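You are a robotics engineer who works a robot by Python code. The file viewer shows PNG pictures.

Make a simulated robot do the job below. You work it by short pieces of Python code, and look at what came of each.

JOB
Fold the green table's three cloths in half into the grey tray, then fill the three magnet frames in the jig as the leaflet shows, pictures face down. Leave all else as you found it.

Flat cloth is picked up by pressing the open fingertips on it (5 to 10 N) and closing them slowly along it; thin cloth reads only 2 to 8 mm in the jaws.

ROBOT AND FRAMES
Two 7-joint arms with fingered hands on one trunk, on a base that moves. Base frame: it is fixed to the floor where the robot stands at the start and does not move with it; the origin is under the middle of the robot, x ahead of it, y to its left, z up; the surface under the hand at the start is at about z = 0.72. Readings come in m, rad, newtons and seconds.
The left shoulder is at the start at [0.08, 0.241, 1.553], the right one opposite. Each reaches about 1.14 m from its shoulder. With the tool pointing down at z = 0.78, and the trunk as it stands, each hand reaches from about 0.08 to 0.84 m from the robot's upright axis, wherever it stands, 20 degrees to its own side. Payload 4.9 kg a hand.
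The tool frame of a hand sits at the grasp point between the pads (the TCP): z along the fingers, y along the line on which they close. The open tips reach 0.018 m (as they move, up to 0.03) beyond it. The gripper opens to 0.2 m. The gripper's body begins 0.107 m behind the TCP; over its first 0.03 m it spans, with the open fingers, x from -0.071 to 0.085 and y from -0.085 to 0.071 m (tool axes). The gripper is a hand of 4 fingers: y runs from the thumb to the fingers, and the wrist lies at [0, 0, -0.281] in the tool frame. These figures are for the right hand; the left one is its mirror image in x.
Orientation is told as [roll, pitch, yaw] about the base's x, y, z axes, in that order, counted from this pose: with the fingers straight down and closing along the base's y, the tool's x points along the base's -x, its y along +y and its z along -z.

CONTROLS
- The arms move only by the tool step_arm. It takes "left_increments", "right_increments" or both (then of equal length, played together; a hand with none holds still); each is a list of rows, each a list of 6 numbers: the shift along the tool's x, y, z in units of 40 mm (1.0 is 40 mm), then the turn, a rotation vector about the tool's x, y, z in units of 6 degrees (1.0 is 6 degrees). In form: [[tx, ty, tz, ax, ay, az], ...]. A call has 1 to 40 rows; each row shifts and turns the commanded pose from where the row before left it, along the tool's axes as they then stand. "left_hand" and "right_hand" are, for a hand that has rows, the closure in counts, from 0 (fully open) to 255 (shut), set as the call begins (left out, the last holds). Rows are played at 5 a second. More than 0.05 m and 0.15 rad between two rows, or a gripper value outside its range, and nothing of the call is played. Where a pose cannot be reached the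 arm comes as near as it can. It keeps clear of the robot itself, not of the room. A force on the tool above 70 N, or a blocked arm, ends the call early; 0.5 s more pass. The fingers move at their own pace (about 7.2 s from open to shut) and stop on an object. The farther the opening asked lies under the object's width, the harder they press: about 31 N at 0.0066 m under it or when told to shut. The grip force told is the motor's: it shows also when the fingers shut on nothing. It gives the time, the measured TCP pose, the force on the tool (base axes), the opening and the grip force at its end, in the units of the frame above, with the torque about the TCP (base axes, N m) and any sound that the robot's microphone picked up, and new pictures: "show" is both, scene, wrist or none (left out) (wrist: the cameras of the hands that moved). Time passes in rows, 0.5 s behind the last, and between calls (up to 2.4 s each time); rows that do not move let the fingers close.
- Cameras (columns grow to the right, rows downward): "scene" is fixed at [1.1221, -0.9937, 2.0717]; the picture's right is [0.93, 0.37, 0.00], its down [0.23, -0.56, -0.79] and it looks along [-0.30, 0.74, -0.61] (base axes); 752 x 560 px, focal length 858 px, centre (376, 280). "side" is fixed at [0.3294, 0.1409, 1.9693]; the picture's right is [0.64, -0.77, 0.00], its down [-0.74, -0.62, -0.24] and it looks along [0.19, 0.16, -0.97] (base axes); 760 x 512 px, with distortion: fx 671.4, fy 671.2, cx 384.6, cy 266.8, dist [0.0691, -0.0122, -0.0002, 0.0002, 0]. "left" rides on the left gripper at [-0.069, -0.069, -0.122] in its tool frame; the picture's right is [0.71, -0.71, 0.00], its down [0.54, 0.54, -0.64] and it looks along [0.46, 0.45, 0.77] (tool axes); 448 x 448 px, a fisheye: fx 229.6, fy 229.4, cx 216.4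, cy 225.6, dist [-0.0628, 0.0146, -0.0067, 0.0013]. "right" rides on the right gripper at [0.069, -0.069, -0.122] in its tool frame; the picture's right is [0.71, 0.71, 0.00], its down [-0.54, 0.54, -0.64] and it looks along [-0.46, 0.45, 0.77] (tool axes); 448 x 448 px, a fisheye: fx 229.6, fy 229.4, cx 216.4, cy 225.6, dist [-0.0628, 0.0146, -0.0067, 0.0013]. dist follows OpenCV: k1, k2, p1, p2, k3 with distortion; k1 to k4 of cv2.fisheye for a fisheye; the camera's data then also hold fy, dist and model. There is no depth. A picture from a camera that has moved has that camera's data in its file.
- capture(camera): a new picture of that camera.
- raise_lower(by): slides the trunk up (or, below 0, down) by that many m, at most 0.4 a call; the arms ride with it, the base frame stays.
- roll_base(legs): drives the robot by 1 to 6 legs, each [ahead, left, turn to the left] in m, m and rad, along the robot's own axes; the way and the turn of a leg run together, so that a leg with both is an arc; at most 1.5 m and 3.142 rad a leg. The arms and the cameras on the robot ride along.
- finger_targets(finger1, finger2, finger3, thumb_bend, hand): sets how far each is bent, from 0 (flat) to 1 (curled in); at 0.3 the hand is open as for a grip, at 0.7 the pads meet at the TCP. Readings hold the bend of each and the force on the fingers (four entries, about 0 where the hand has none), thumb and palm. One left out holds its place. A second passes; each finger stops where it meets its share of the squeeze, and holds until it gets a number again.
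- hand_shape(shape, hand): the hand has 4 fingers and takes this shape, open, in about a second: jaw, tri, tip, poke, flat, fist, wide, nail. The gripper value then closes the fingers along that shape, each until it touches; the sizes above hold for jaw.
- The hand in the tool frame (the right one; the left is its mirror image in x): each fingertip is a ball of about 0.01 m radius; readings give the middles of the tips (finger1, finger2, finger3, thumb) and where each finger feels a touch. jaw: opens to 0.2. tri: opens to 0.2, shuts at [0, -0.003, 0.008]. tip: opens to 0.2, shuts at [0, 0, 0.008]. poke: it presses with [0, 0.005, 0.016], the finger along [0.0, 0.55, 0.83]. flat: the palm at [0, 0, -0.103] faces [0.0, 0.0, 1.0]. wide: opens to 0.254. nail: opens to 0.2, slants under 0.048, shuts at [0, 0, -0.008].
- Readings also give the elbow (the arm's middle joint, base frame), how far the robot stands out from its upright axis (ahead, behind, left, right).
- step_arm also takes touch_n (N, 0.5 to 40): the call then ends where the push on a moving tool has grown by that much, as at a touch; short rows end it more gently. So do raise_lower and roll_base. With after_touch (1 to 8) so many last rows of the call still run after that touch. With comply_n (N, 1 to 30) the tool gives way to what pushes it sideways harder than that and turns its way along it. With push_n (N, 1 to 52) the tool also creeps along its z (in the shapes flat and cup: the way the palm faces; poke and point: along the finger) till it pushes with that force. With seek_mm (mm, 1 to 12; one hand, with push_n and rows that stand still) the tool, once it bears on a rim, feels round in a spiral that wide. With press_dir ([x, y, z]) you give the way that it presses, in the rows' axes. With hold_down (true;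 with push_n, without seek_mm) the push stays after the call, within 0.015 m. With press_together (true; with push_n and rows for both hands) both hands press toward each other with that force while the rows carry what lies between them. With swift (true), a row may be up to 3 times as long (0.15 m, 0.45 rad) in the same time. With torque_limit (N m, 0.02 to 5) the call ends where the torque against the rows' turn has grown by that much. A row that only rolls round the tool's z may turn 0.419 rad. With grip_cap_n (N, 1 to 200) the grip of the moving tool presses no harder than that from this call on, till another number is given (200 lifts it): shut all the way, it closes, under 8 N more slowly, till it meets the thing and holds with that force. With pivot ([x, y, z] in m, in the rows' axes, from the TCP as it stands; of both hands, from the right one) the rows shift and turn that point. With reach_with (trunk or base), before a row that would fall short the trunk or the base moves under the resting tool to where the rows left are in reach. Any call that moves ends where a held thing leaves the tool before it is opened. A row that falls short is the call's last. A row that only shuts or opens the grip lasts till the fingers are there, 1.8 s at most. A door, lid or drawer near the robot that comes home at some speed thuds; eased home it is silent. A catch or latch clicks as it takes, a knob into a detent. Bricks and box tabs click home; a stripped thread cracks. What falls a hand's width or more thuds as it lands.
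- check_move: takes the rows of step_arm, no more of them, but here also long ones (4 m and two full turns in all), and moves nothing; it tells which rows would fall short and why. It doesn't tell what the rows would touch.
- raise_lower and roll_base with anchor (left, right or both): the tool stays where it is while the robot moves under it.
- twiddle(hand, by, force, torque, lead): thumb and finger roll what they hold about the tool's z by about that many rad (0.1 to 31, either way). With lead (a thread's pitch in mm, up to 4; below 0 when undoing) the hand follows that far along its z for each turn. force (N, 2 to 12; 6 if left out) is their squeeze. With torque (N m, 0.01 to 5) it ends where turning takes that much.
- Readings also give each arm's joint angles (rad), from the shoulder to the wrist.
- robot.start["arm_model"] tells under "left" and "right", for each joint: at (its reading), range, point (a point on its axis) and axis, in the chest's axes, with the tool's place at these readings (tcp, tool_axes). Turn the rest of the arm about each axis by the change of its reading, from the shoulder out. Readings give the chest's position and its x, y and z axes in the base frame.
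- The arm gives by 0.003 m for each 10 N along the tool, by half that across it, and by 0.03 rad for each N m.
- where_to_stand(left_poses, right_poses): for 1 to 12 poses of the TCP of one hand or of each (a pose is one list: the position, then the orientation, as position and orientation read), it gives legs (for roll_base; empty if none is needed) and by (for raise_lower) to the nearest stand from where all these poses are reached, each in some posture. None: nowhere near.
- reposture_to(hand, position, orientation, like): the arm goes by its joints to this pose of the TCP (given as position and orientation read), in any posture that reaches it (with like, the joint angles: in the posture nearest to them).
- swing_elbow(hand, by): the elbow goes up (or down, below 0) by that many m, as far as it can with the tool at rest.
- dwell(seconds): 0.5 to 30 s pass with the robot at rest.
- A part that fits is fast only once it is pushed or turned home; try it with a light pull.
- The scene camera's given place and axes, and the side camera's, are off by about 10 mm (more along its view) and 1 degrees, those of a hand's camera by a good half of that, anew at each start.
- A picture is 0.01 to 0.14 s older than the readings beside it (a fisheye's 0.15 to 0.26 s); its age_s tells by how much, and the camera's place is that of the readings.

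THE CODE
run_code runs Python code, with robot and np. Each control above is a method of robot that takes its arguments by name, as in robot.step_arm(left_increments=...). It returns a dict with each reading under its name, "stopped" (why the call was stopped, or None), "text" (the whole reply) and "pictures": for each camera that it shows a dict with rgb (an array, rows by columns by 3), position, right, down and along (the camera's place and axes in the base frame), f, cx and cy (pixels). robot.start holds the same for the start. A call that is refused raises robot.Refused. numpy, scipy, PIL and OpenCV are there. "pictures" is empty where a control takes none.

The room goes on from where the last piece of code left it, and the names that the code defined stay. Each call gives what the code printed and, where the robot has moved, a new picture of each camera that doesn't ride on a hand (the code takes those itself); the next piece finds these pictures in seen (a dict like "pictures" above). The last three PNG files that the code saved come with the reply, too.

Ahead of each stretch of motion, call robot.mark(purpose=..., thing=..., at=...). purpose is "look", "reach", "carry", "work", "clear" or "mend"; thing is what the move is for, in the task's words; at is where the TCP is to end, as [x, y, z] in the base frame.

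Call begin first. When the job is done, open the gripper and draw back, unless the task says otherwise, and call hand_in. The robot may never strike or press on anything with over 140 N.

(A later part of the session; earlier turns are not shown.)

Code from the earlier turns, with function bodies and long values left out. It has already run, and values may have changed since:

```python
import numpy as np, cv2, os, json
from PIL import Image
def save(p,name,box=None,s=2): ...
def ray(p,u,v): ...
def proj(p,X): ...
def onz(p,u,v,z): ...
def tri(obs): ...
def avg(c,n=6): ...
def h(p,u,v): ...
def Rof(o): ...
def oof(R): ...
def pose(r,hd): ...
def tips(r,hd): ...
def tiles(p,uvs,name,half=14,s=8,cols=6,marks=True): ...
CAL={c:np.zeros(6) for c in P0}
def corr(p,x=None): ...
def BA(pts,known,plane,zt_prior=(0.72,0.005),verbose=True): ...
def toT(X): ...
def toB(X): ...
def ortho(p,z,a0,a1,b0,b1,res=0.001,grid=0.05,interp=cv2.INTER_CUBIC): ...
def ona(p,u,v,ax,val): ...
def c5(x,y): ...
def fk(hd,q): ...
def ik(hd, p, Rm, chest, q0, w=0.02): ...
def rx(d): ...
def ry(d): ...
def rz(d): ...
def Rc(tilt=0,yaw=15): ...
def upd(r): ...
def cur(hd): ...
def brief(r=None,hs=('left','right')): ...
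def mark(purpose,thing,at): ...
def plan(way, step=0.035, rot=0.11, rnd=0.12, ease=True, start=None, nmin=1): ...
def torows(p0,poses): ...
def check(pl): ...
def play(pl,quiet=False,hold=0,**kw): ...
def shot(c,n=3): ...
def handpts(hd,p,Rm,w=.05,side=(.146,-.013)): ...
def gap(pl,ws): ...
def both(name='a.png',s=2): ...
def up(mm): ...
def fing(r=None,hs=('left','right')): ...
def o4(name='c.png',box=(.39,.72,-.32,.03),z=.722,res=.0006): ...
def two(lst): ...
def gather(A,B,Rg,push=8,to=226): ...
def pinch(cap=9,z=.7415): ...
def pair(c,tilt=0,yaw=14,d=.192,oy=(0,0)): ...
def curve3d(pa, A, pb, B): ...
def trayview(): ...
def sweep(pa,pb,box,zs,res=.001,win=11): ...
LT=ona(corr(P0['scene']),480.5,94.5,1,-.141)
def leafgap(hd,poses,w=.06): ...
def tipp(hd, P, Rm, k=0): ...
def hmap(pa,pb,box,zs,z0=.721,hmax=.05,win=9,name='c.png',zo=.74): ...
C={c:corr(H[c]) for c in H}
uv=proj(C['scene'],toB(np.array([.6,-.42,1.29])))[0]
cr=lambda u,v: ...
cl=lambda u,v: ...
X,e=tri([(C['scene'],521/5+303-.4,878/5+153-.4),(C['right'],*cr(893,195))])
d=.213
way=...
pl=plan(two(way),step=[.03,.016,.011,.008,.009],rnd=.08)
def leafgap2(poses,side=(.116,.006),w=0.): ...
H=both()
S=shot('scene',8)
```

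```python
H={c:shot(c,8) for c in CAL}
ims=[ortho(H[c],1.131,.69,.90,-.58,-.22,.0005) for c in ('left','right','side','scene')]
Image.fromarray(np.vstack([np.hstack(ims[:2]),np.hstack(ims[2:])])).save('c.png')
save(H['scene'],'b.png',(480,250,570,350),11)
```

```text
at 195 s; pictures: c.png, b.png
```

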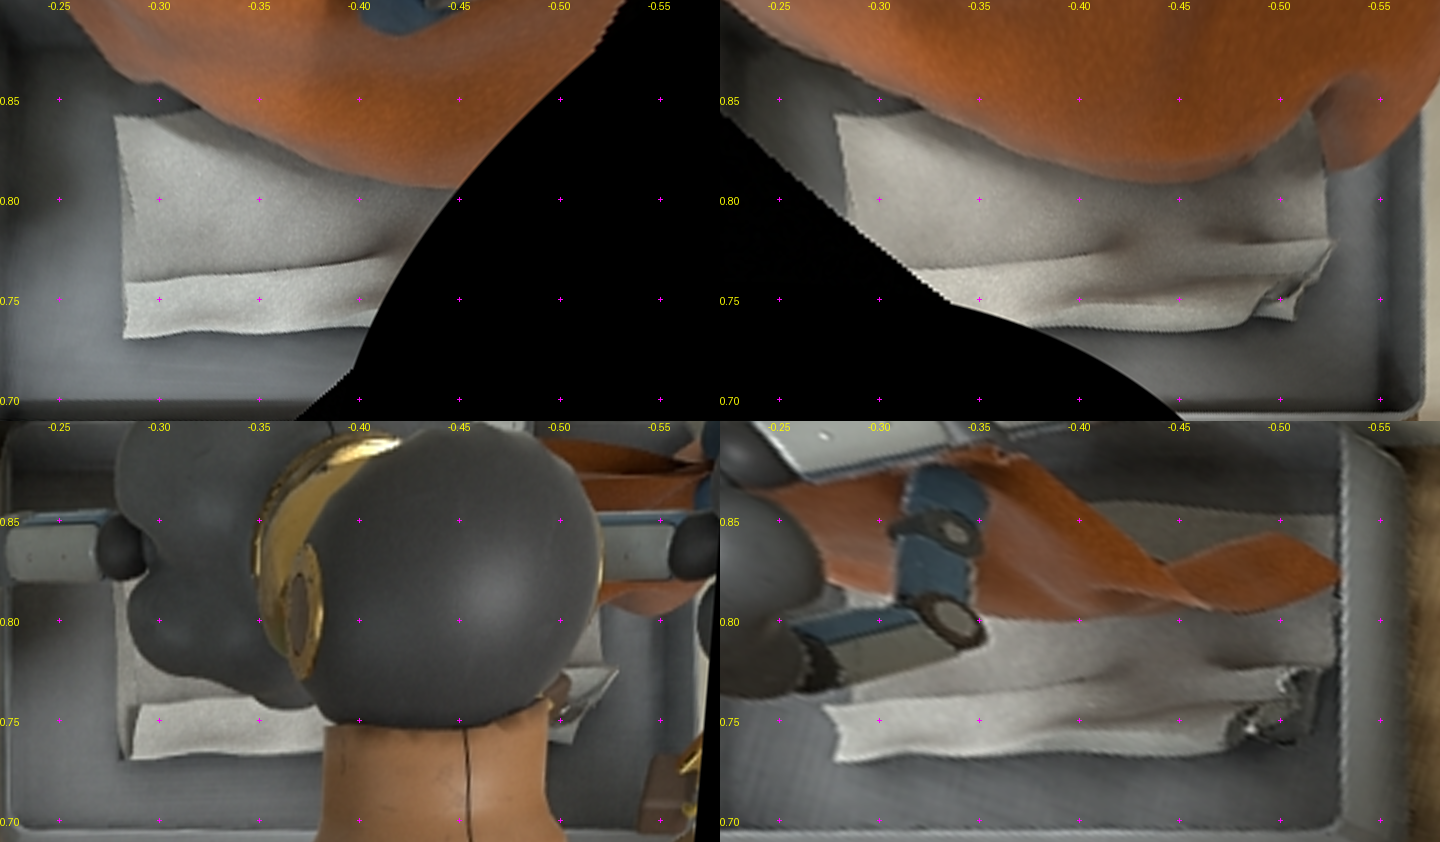

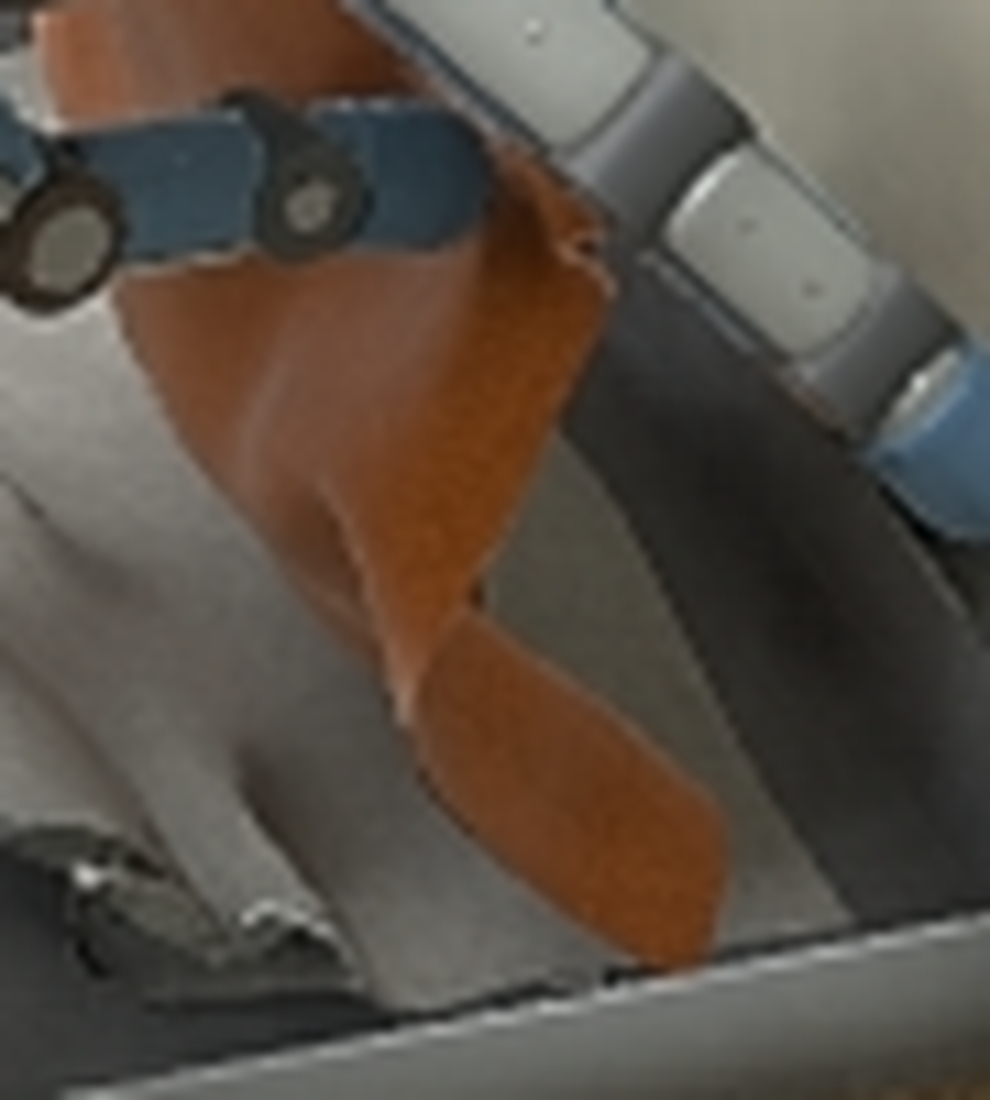

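```python
way=[pair((.748,-.393,1.257),37,14,d),pair((.712,-.393,1.222),35,14,d)]
pl=plan(two(way),step=.011,rnd=.08)
check(pl); print(leafgap2(pl['left'][1]))
r=play(pl)
def tv4(z=1.133,name='c.png'):
    H={c:shot(c,8) for c in CAL}
    ims=[ortho(H[c],z,.68,.90,-.58,-.22,.0005) for c in ('left','right','side','scene')]
    Image.fromarray(np.vstack([np.hstack(ims[:2]),np.hstack(ims[2:])])).save(name); return H
H=tv4(); save(H['scene'],'b.png',(420,220,590,370),7)
save(np.hstack([H['left']['rgb'][0:300,40:380],H['right']['rgb'][0:300,100:448]]),'a.png',s=2.6)
```

```text
CHECK 11 every row is in reach
left fingertips at the last pose, as now bent (base frame): [[0.827, 0.136, 1.234], [0.744, 0.216, 1.224], [0.654, 0.286, 1.201], [0.735, 0.203, 1.212]]
right fingertips at the last pose, as now bent (base frame): [[0.785, 0.116, 1.201], [0.875, 0.048, 1.225], [0.958, -0.033, 1.234], [0.866, 0.034, 1.212]]
[0.022 0.023 0.025 0.028 0.03  0.033 0.035 0.037 0.039 0.041 0.042]
t 198.1 stopped: None
  left p [ 0.7118 -0.2868  1.2217] z [ 0.578 -0.002 -0.816] y [0.793 0.238 0.561] F [ 1.4 -0.5  2.1] w 0.0142 g 9.1 elb [ 0.16 -0.31  1.3 ] q [-1.4   1.13  1.2   1.74 -1.06 -1.37  0.09]
  right p [ 0.7119 -0.5002  1.2223] z [ 0.571 -0.005 -0.821] y [0.797 0.243 0.553] F [0.6 1.4 0.5] w 0.014 g 9.0 elb [ 0.25 -0.78  1.4 ] q [ 1.18  1.39 -1.51  2.08  0.96 -1.32  0.66]
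  >> left joints allow a turn about the tool's z of: [5.061, -1.396]
  >> right joints allow a turn about the tool's z of: [3.142, -3.316]
at 198 s; pictures: scene, side, c.png, b.png, a.png
```

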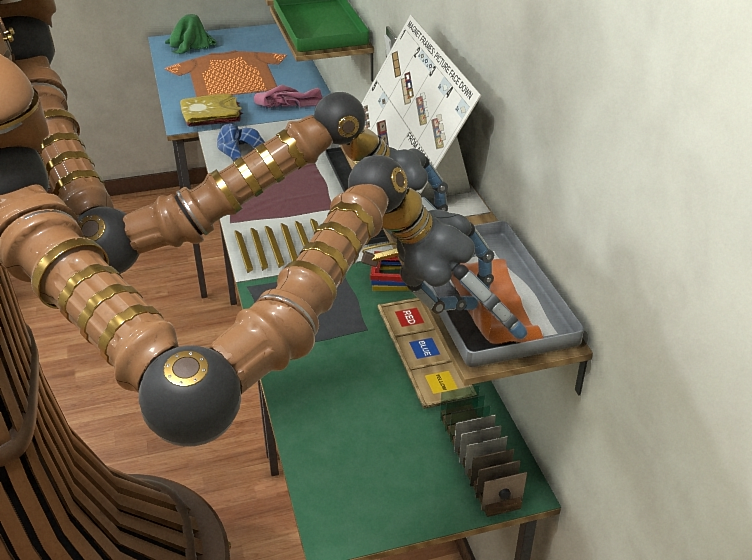

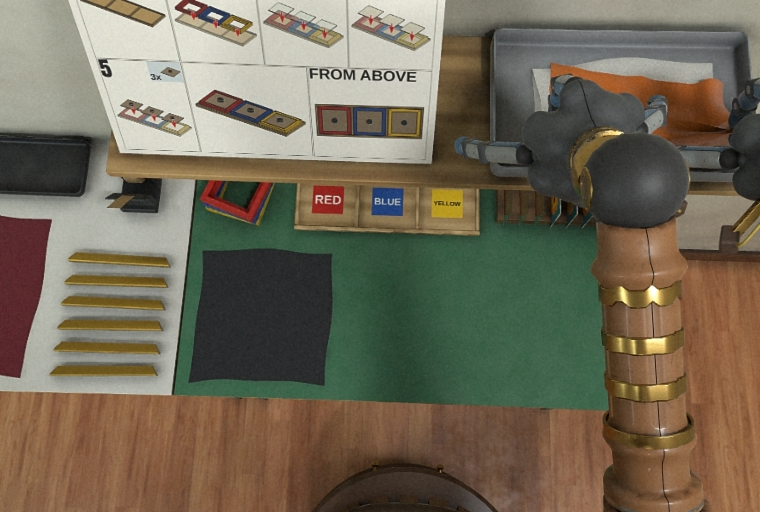

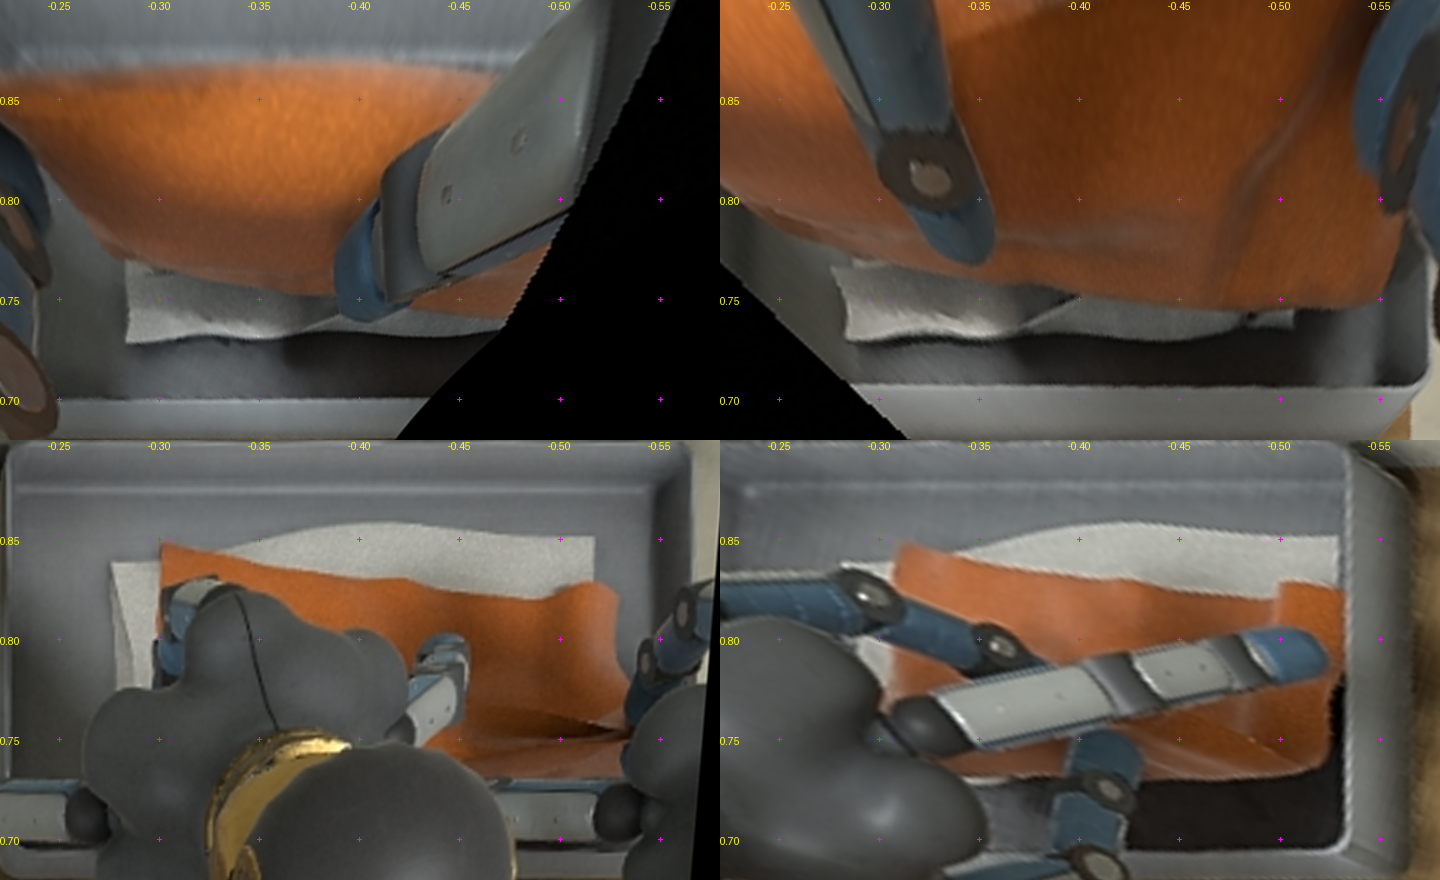

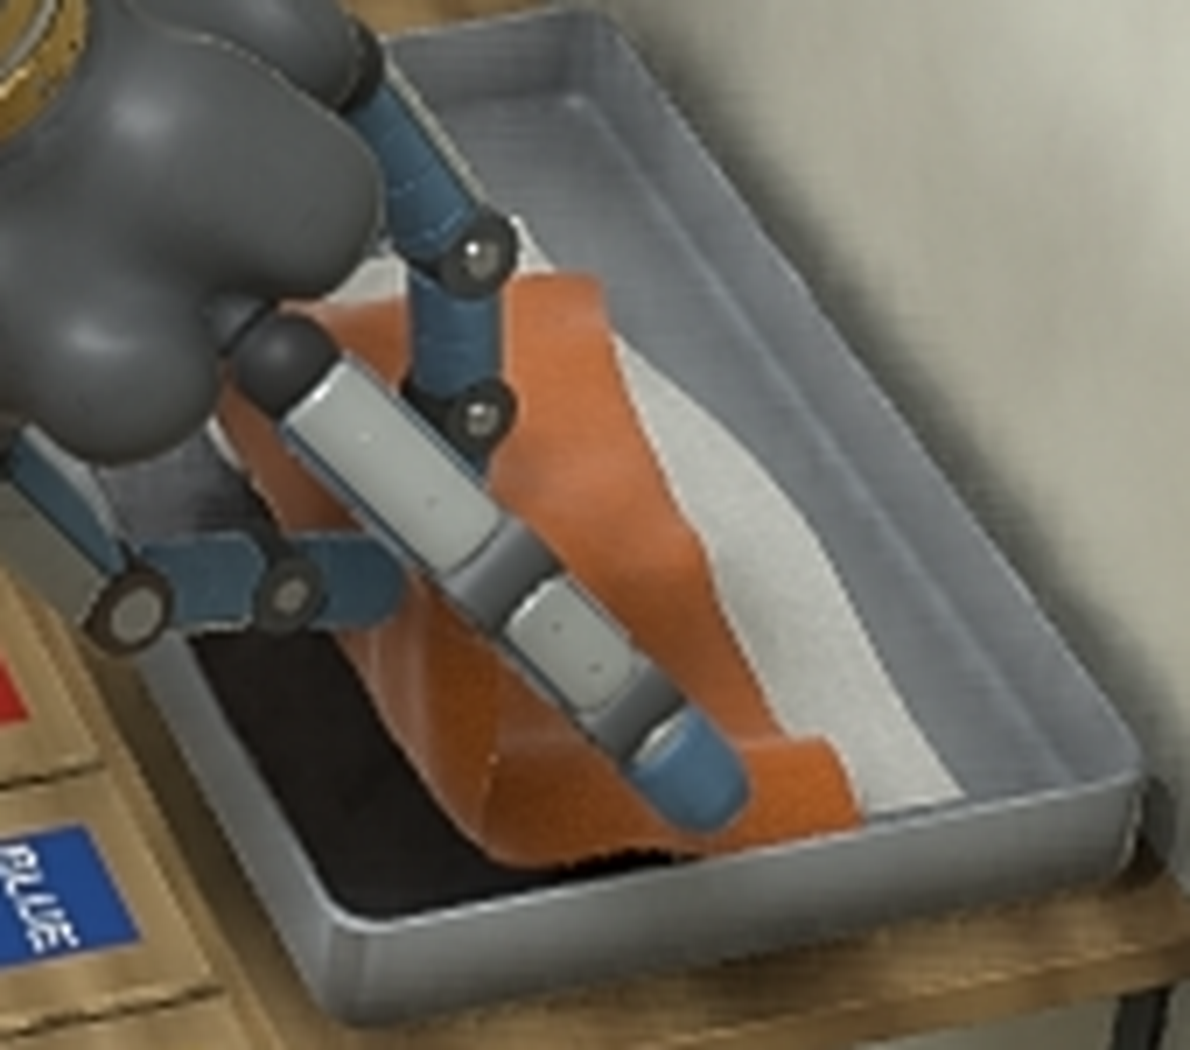

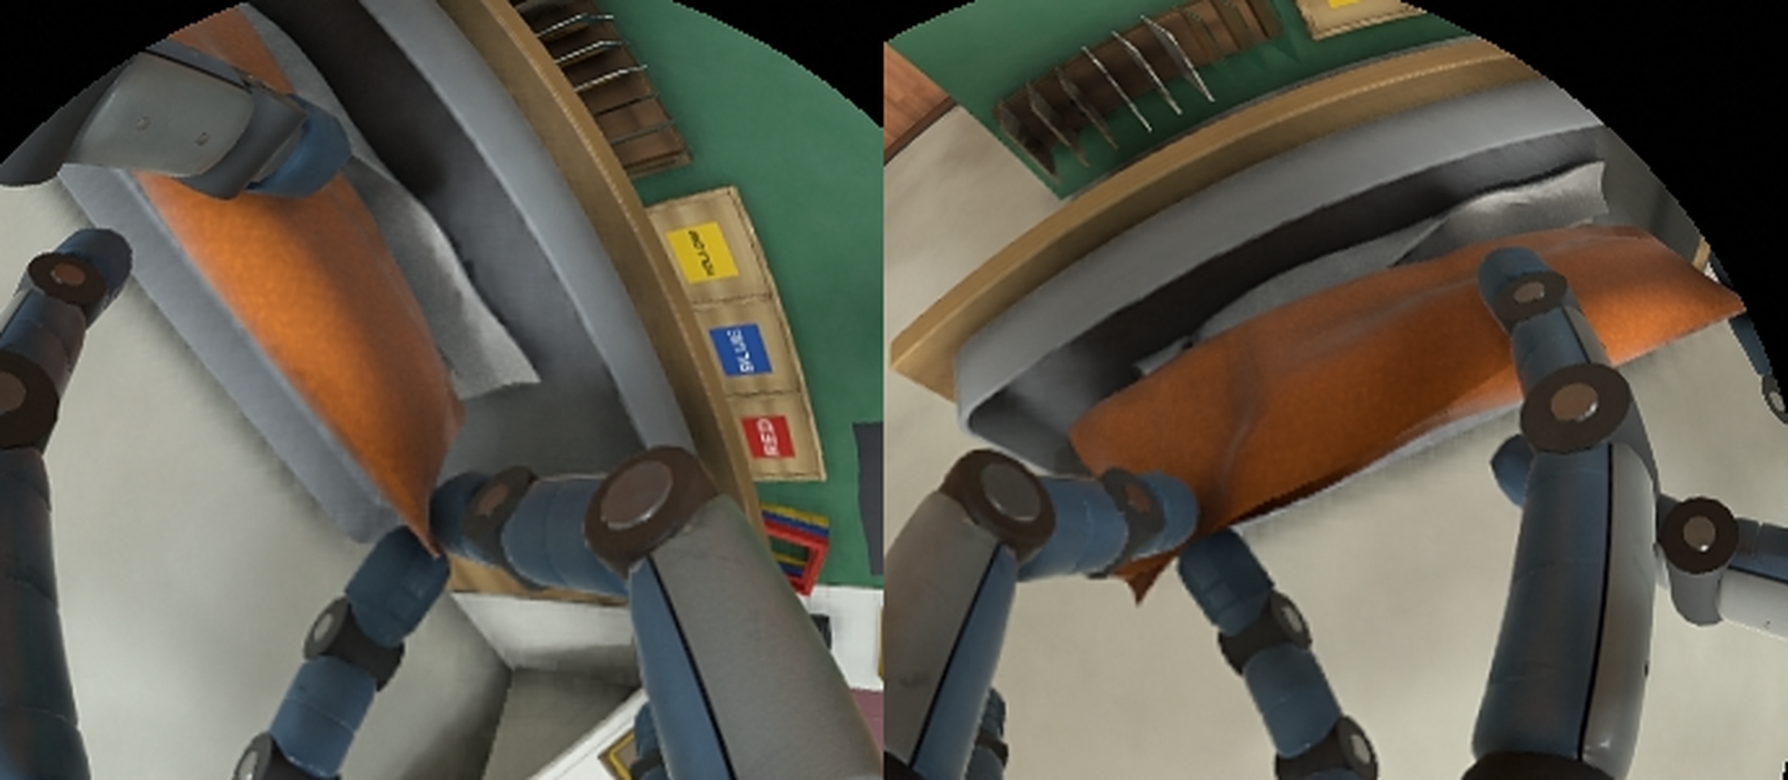

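```python
H={c:shot(c,16) for c in CAL}; C={c:corr(H[c]) for c in H}
save(H['side'],'c.png',(620,50,760,180),10)
save(H['scene'],'b.png',(450,250,550,350),11)
save(np.hstack([H['left']['rgb'][150:260,150:260],H['right']['rgb'][150:260,160:270]]),'a.png',s=8)
```

```text
at 198 s; pictures: c.png, b.png, a.png
```

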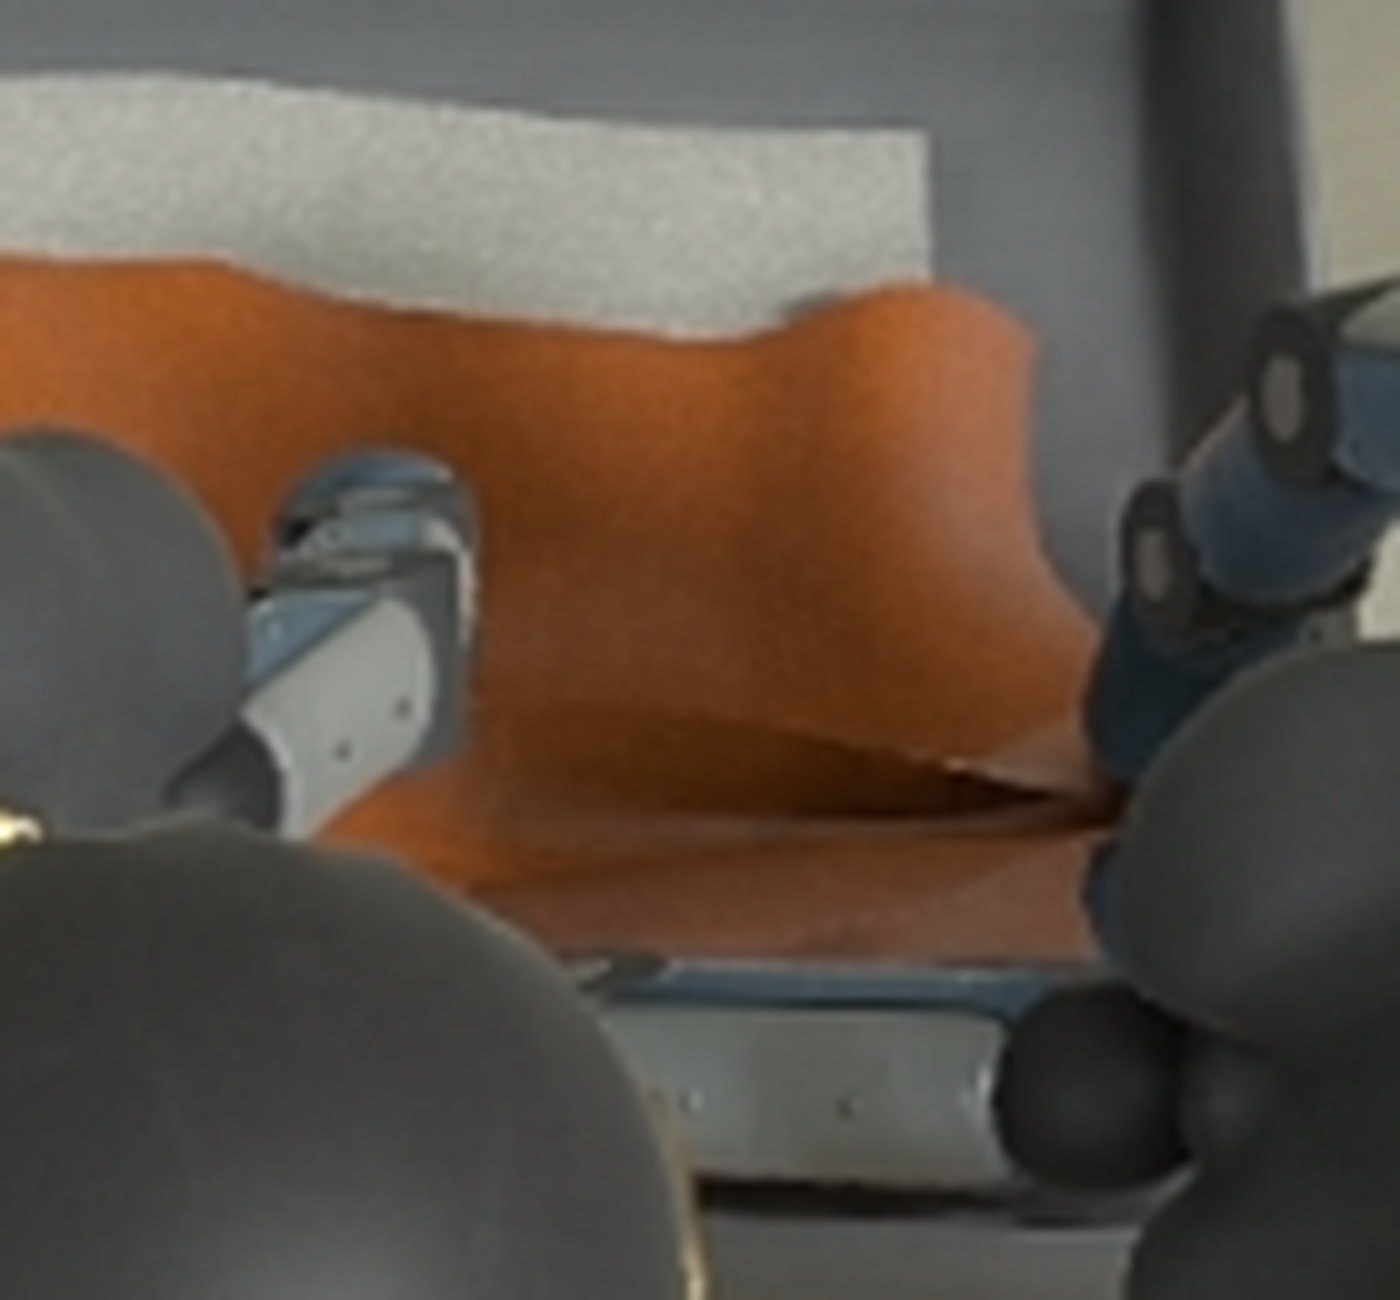

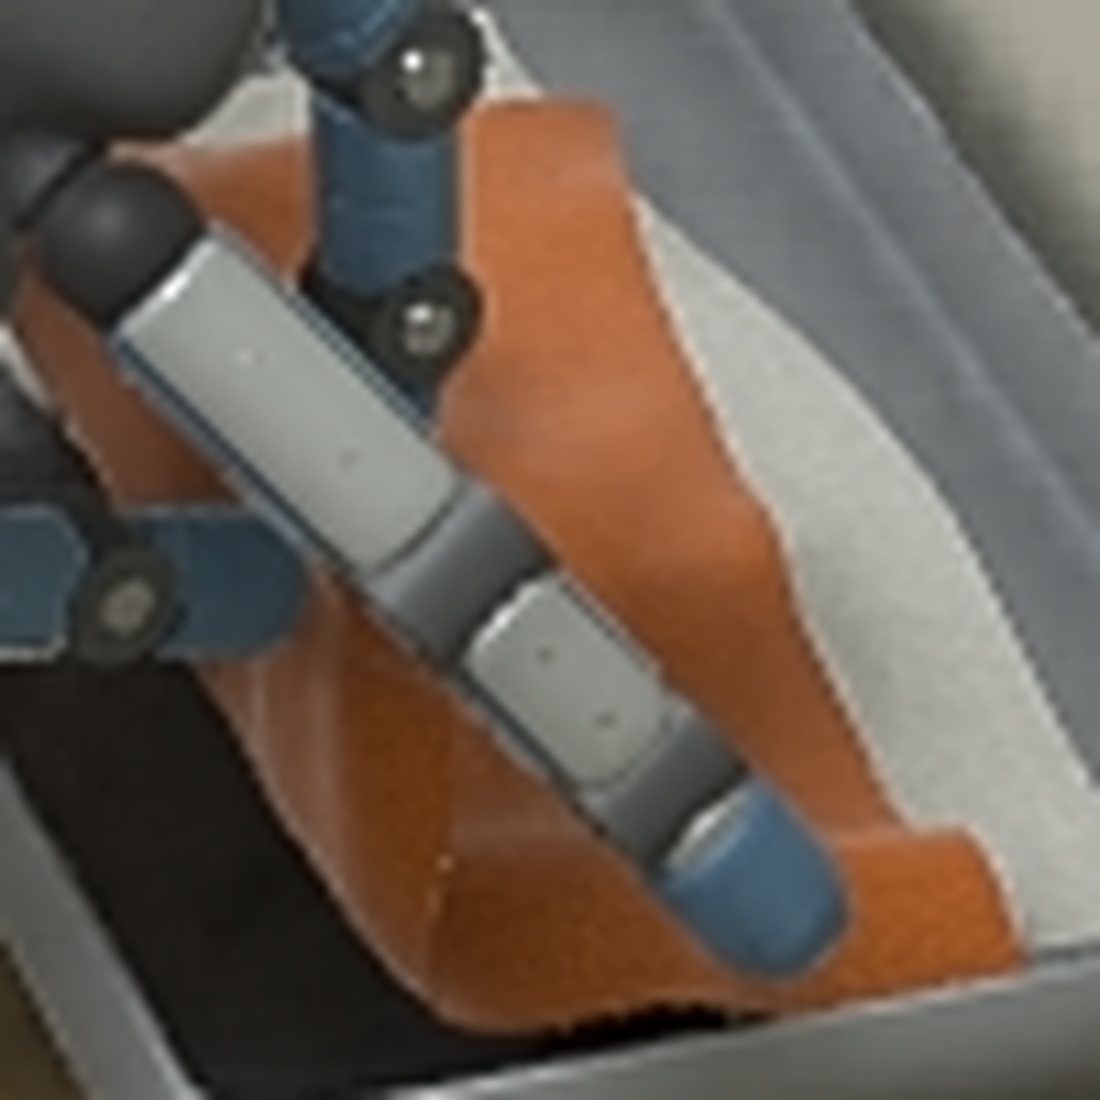

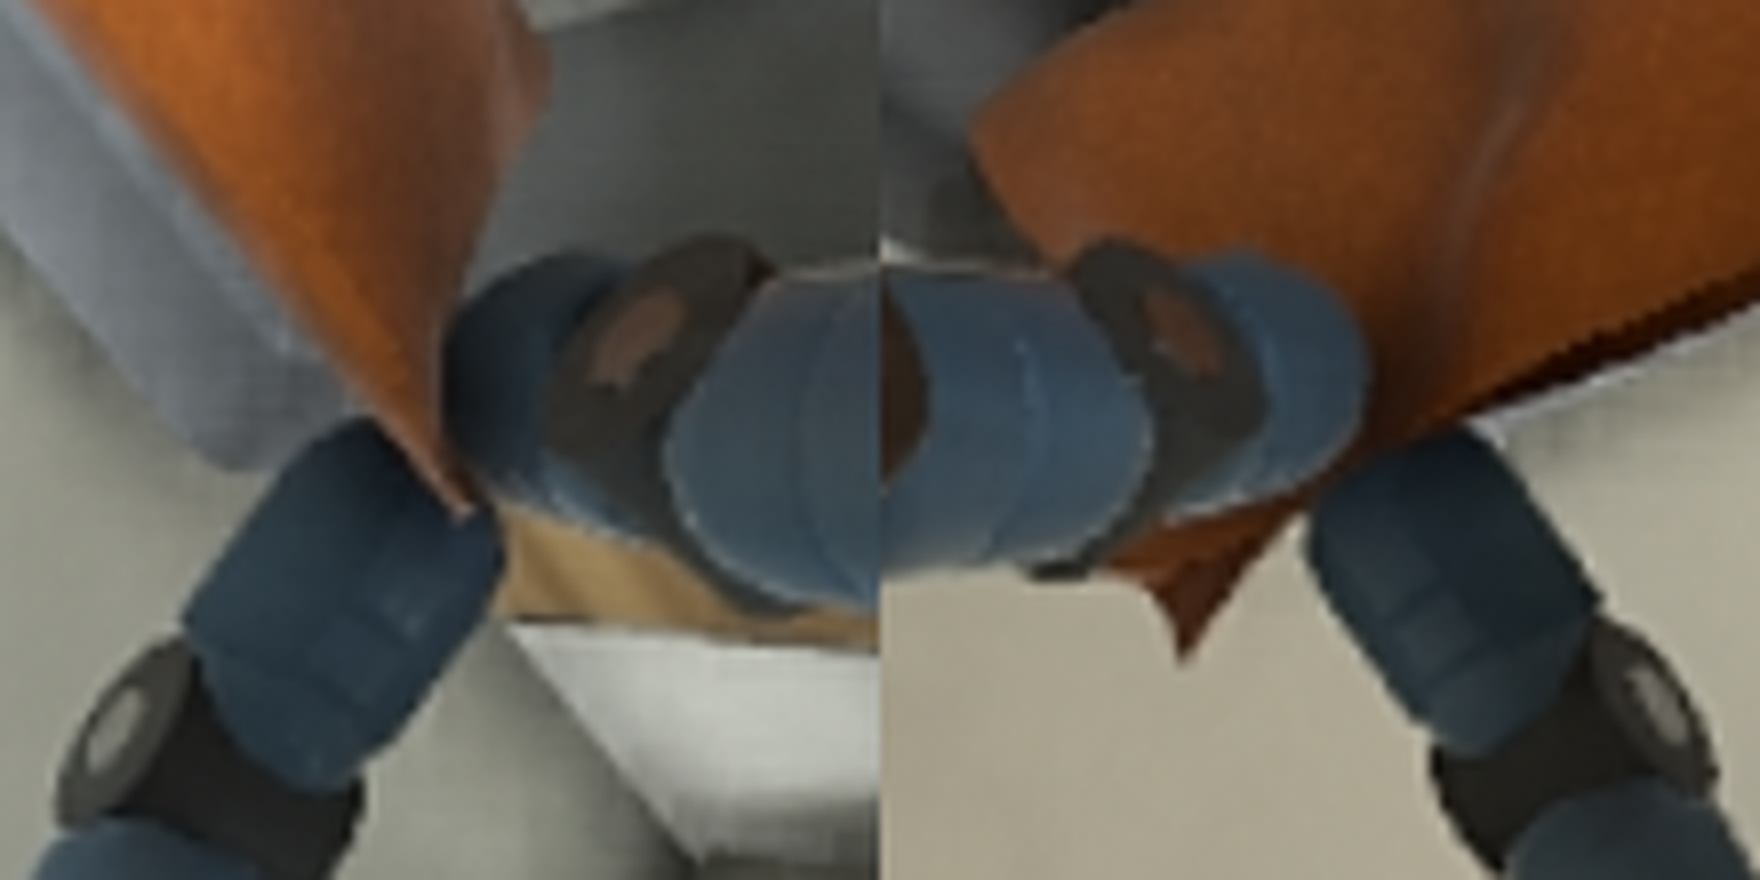

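```python
def lr(L,Rr,t,yl=14,yr=14): return ((np.array(L,float),Rc(t,yl)),(np.array(Rr,float),Rc(t,yr)))
way=[lr((.745,-.292,1.224),(.74,-.504,1.224),35),lr((.80,-.299,1.203),(.788,-.509,1.203),33)]
pl=plan(two(way),step=.012,rnd=.1)
check(pl); print(leafgap2(pl['left'][1]),gap(pl,[0.]))
mark('work','orange cloth',(.79,-.40,1.165))
r=play(pl)
H=tv4(); save(H['scene'],'b.png',(440,220,590,370),7)
save(np.hstack([H['left']['rgb'][0:300,40:380],H['right']['rgb'][0:300,100:448]]),'a.png',s=2.6)
```

```text
CHECK 10 every row is in reach
left fingertips at the last pose, as now bent (base frame): [[0.905, 0.182, 1.213], [0.822, 0.261, 1.205], [0.73, 0.33, 1.183], [0.812, 0.247, 1.193]]
right fingertips at the last pose, as now bent (base frame): [[0.85, 0.156, 1.183], [0.941, 0.088, 1.205], [1.024, 0.007, 1.213], [0.931, 0.074, 1.193]]
[0.039 0.035 0.031 0.028 0.027 0.029 0.033 0.039 0.045 0.048] [0.025 0.027 0.028 0.029 0.031 0.032 0.033 0.034 0.034 0.034]
t 200.7 stopped: None
  left p [ 0.7997 -0.2991  1.2027] z [ 0.542 -0.001 -0.84 ] y [0.815 0.246 0.526] F [ 1.5 -0.4  0.2] w 0.0142 g 9.3 elb [ 0.24 -0.29  1.34] q [-1.19  1.2   1.18  1.42 -1.08 -1.3   0.17]
  right p [ 0.7878 -0.5085  1.2028] z [ 0.546 -0.    -0.838] y [0.812 0.244 0.53 ] F [-1.2  2.4 -0.6] w 0.014 g 8.7 elb [ 0.3  -0.75  1.41] q [ 1.06  1.39 -1.51  1.83  1.   -1.25  0.55]
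  >> left joints allow a turn about the tool's z of: [4.712, -2.793]
  >> right joints allow a turn about the tool's z of: [3.491, -3.84]
at 201 s; pictures: scene, side, c.png, b.png, a.png
```

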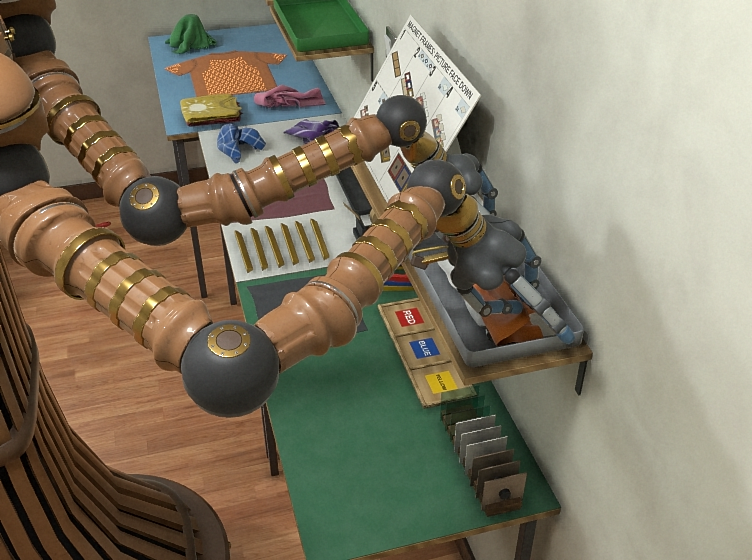

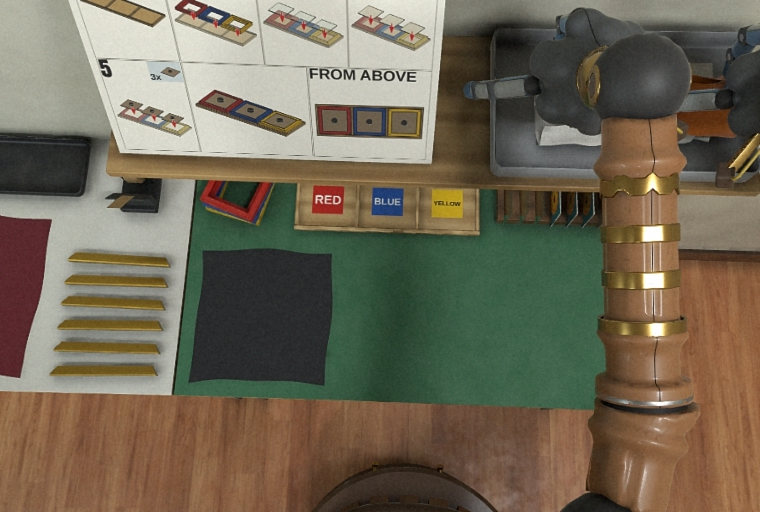

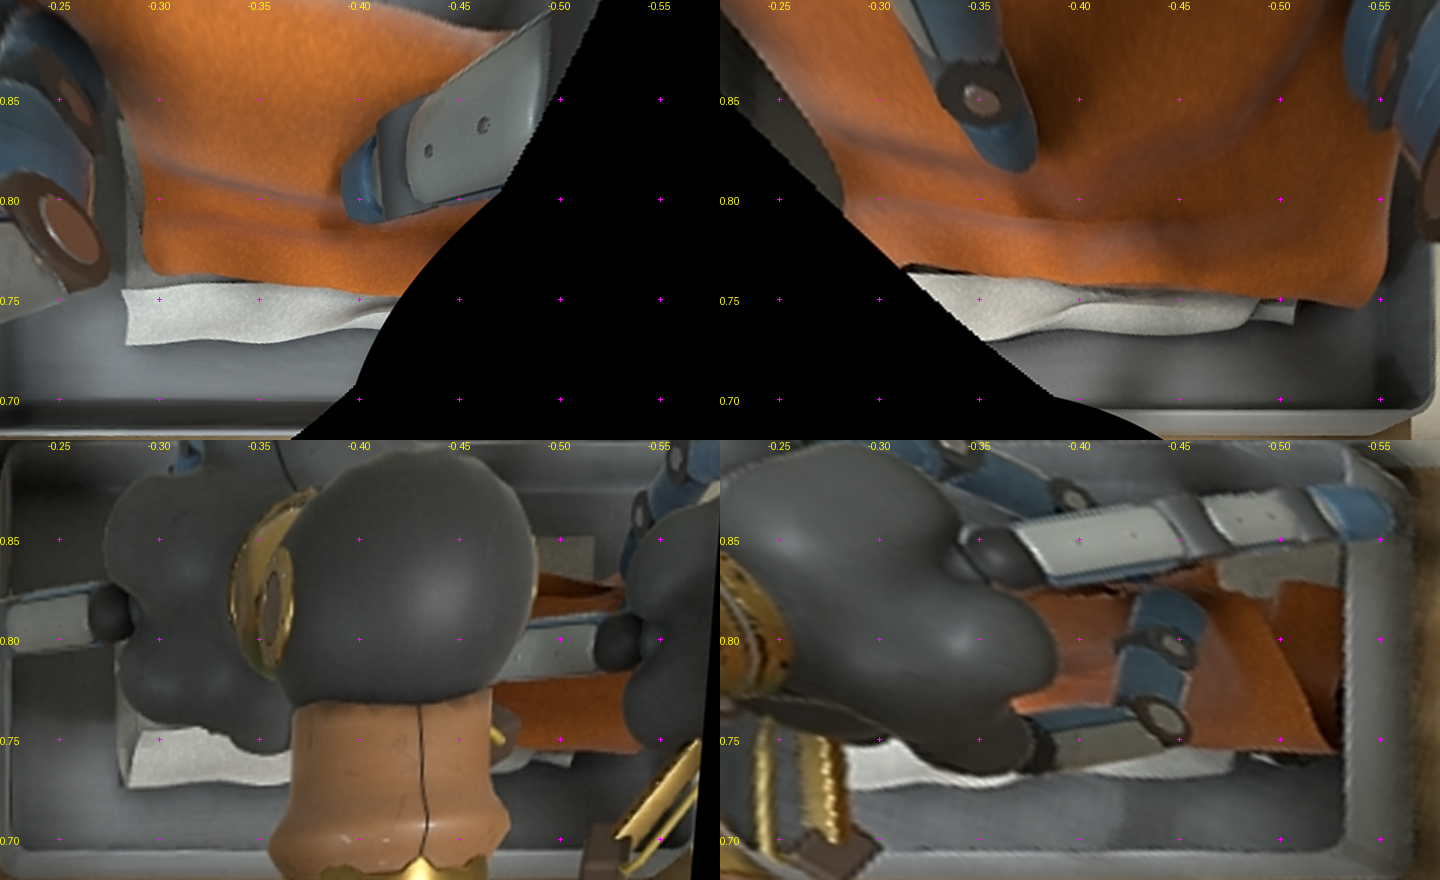

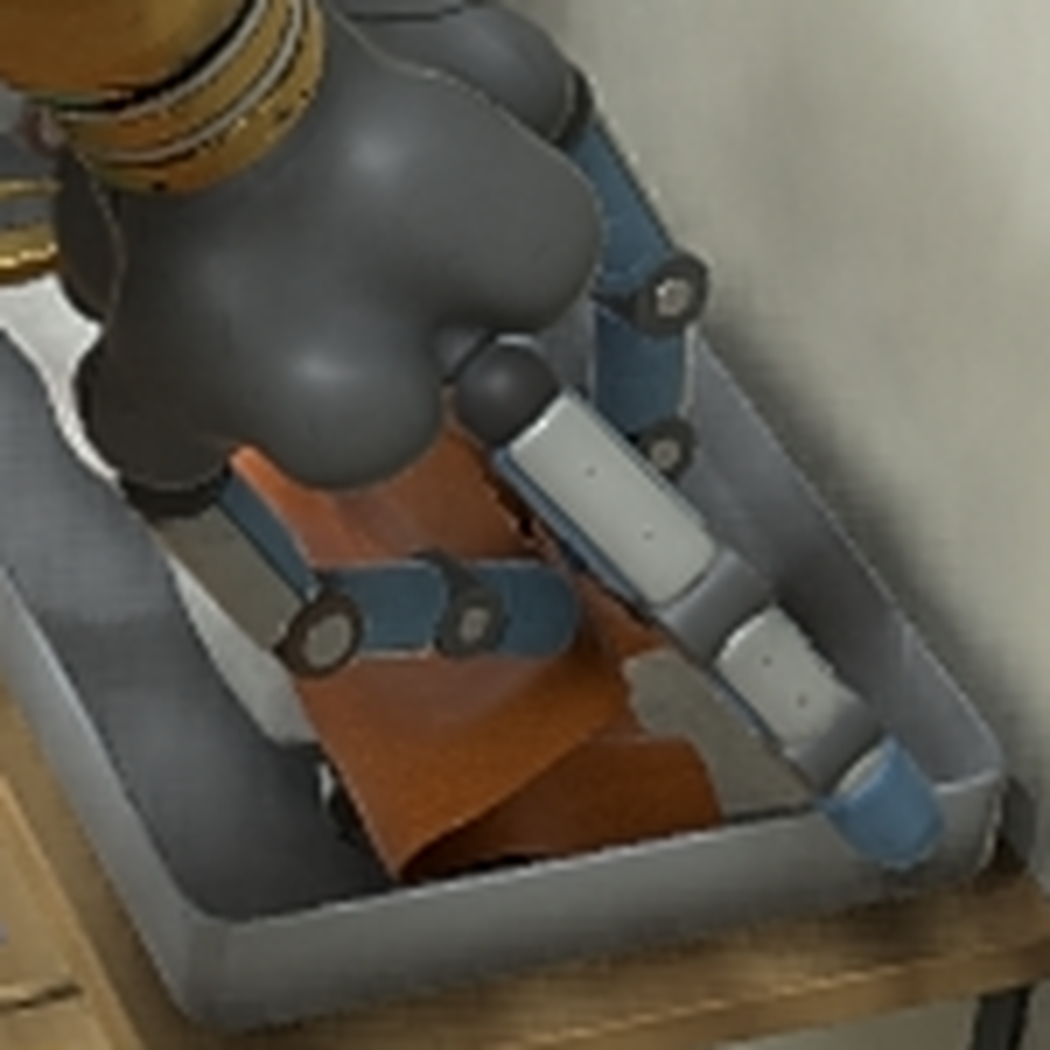

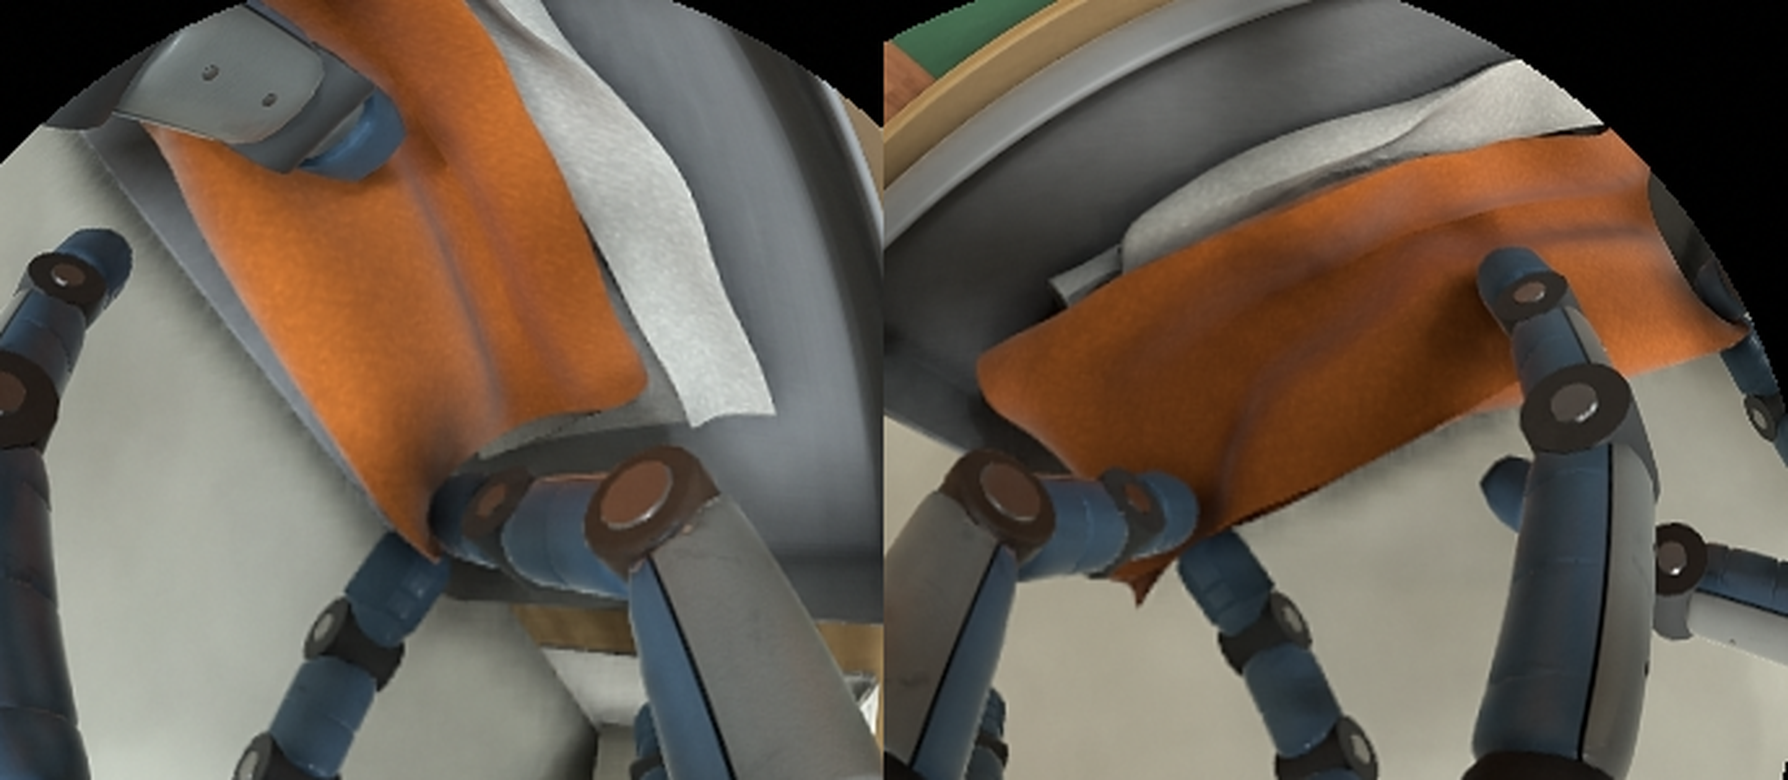

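```python
way=[(((.812,-.301,1.177),Rc(29,14)),((.784,-.509,1.183),rx(4)@Rc(29,12))),
     (((.797,-.302,1.163),Rc(15,12)),((.768,-.509,1.168),rx(10)@Rc(15,10)))]
pl=plan(two(way),step=.008,rot=.07,rnd=.08)
check(pl); print(leafgap2(pl['left'][1],side=(.146,-.013),w=.04),gap(pl,[0.04]))
print([round(handpts('left',*p,w=0.04)[:,[0,3]].sum(1).max(),3) for p in pl['left'][1][-4:]])
r=play(pl)
H=tv4(); save(H['scene'],'b.png',(440,220,590,370),7)
save(np.hstack([H['left']['rgb'][0:300,40:380],H['right']['rgb'][0:300,100:448]]),'a.png',s=2.6)
```

```text
CHECK 9 every row is in reach
left fingertips at the last pose, as now bent (base frame): [[0.903, 0.175, 1.164], [0.821, 0.257, 1.162], [0.728, 0.326, 1.151], [0.809, 0.242, 1.156]]
right fingertips at the last pose, as now bent (base frame): [[0.835, 0.146, 1.178], [0.926, 0.075, 1.167], [1.004, -0.009, 1.148], [0.912, 0.061, 1.161]]
[0.015 0.02  0.025 0.03  0.031 0.03  0.028 0.027 0.026] [0.029 0.027 0.025 0.022 0.02  0.021 0.021 0.022 0.022]
[np.float64(0.855), np.float64(0.855), np.float64(0.854), np.float64(0.854)]
t 202.9 stopped: None
  left p [ 0.7968 -0.3014  1.1636] z [ 0.253  0.001 -0.967] y [0.946 0.207 0.248] F [2.4 0.5 0.3] w 0.0142 g 8.8 elb [ 0.31 -0.26  1.38] q [-1.02  1.3   1.2   1.12 -1.15 -1.5   0.21]
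  right p [ 0.7679 -0.5085  1.168 ] z [ 0.255  0.169 -0.952] y [0.953 0.126 0.277] F [0.1 1.8 0.9] w 0.014 g 8.9 elb [ 0.32 -0.74  1.4 ] q [ 1.    1.37 -1.45  1.59  1.37 -1.38  0.41]
  >> left joints allow a turn about the tool's z of: [4.014, -2.793]
  >> right joints allow a turn about the tool's z of: [2.618, -3.316]
at 203 s; pictures: scene, side, c.png, b.png, a.png
```

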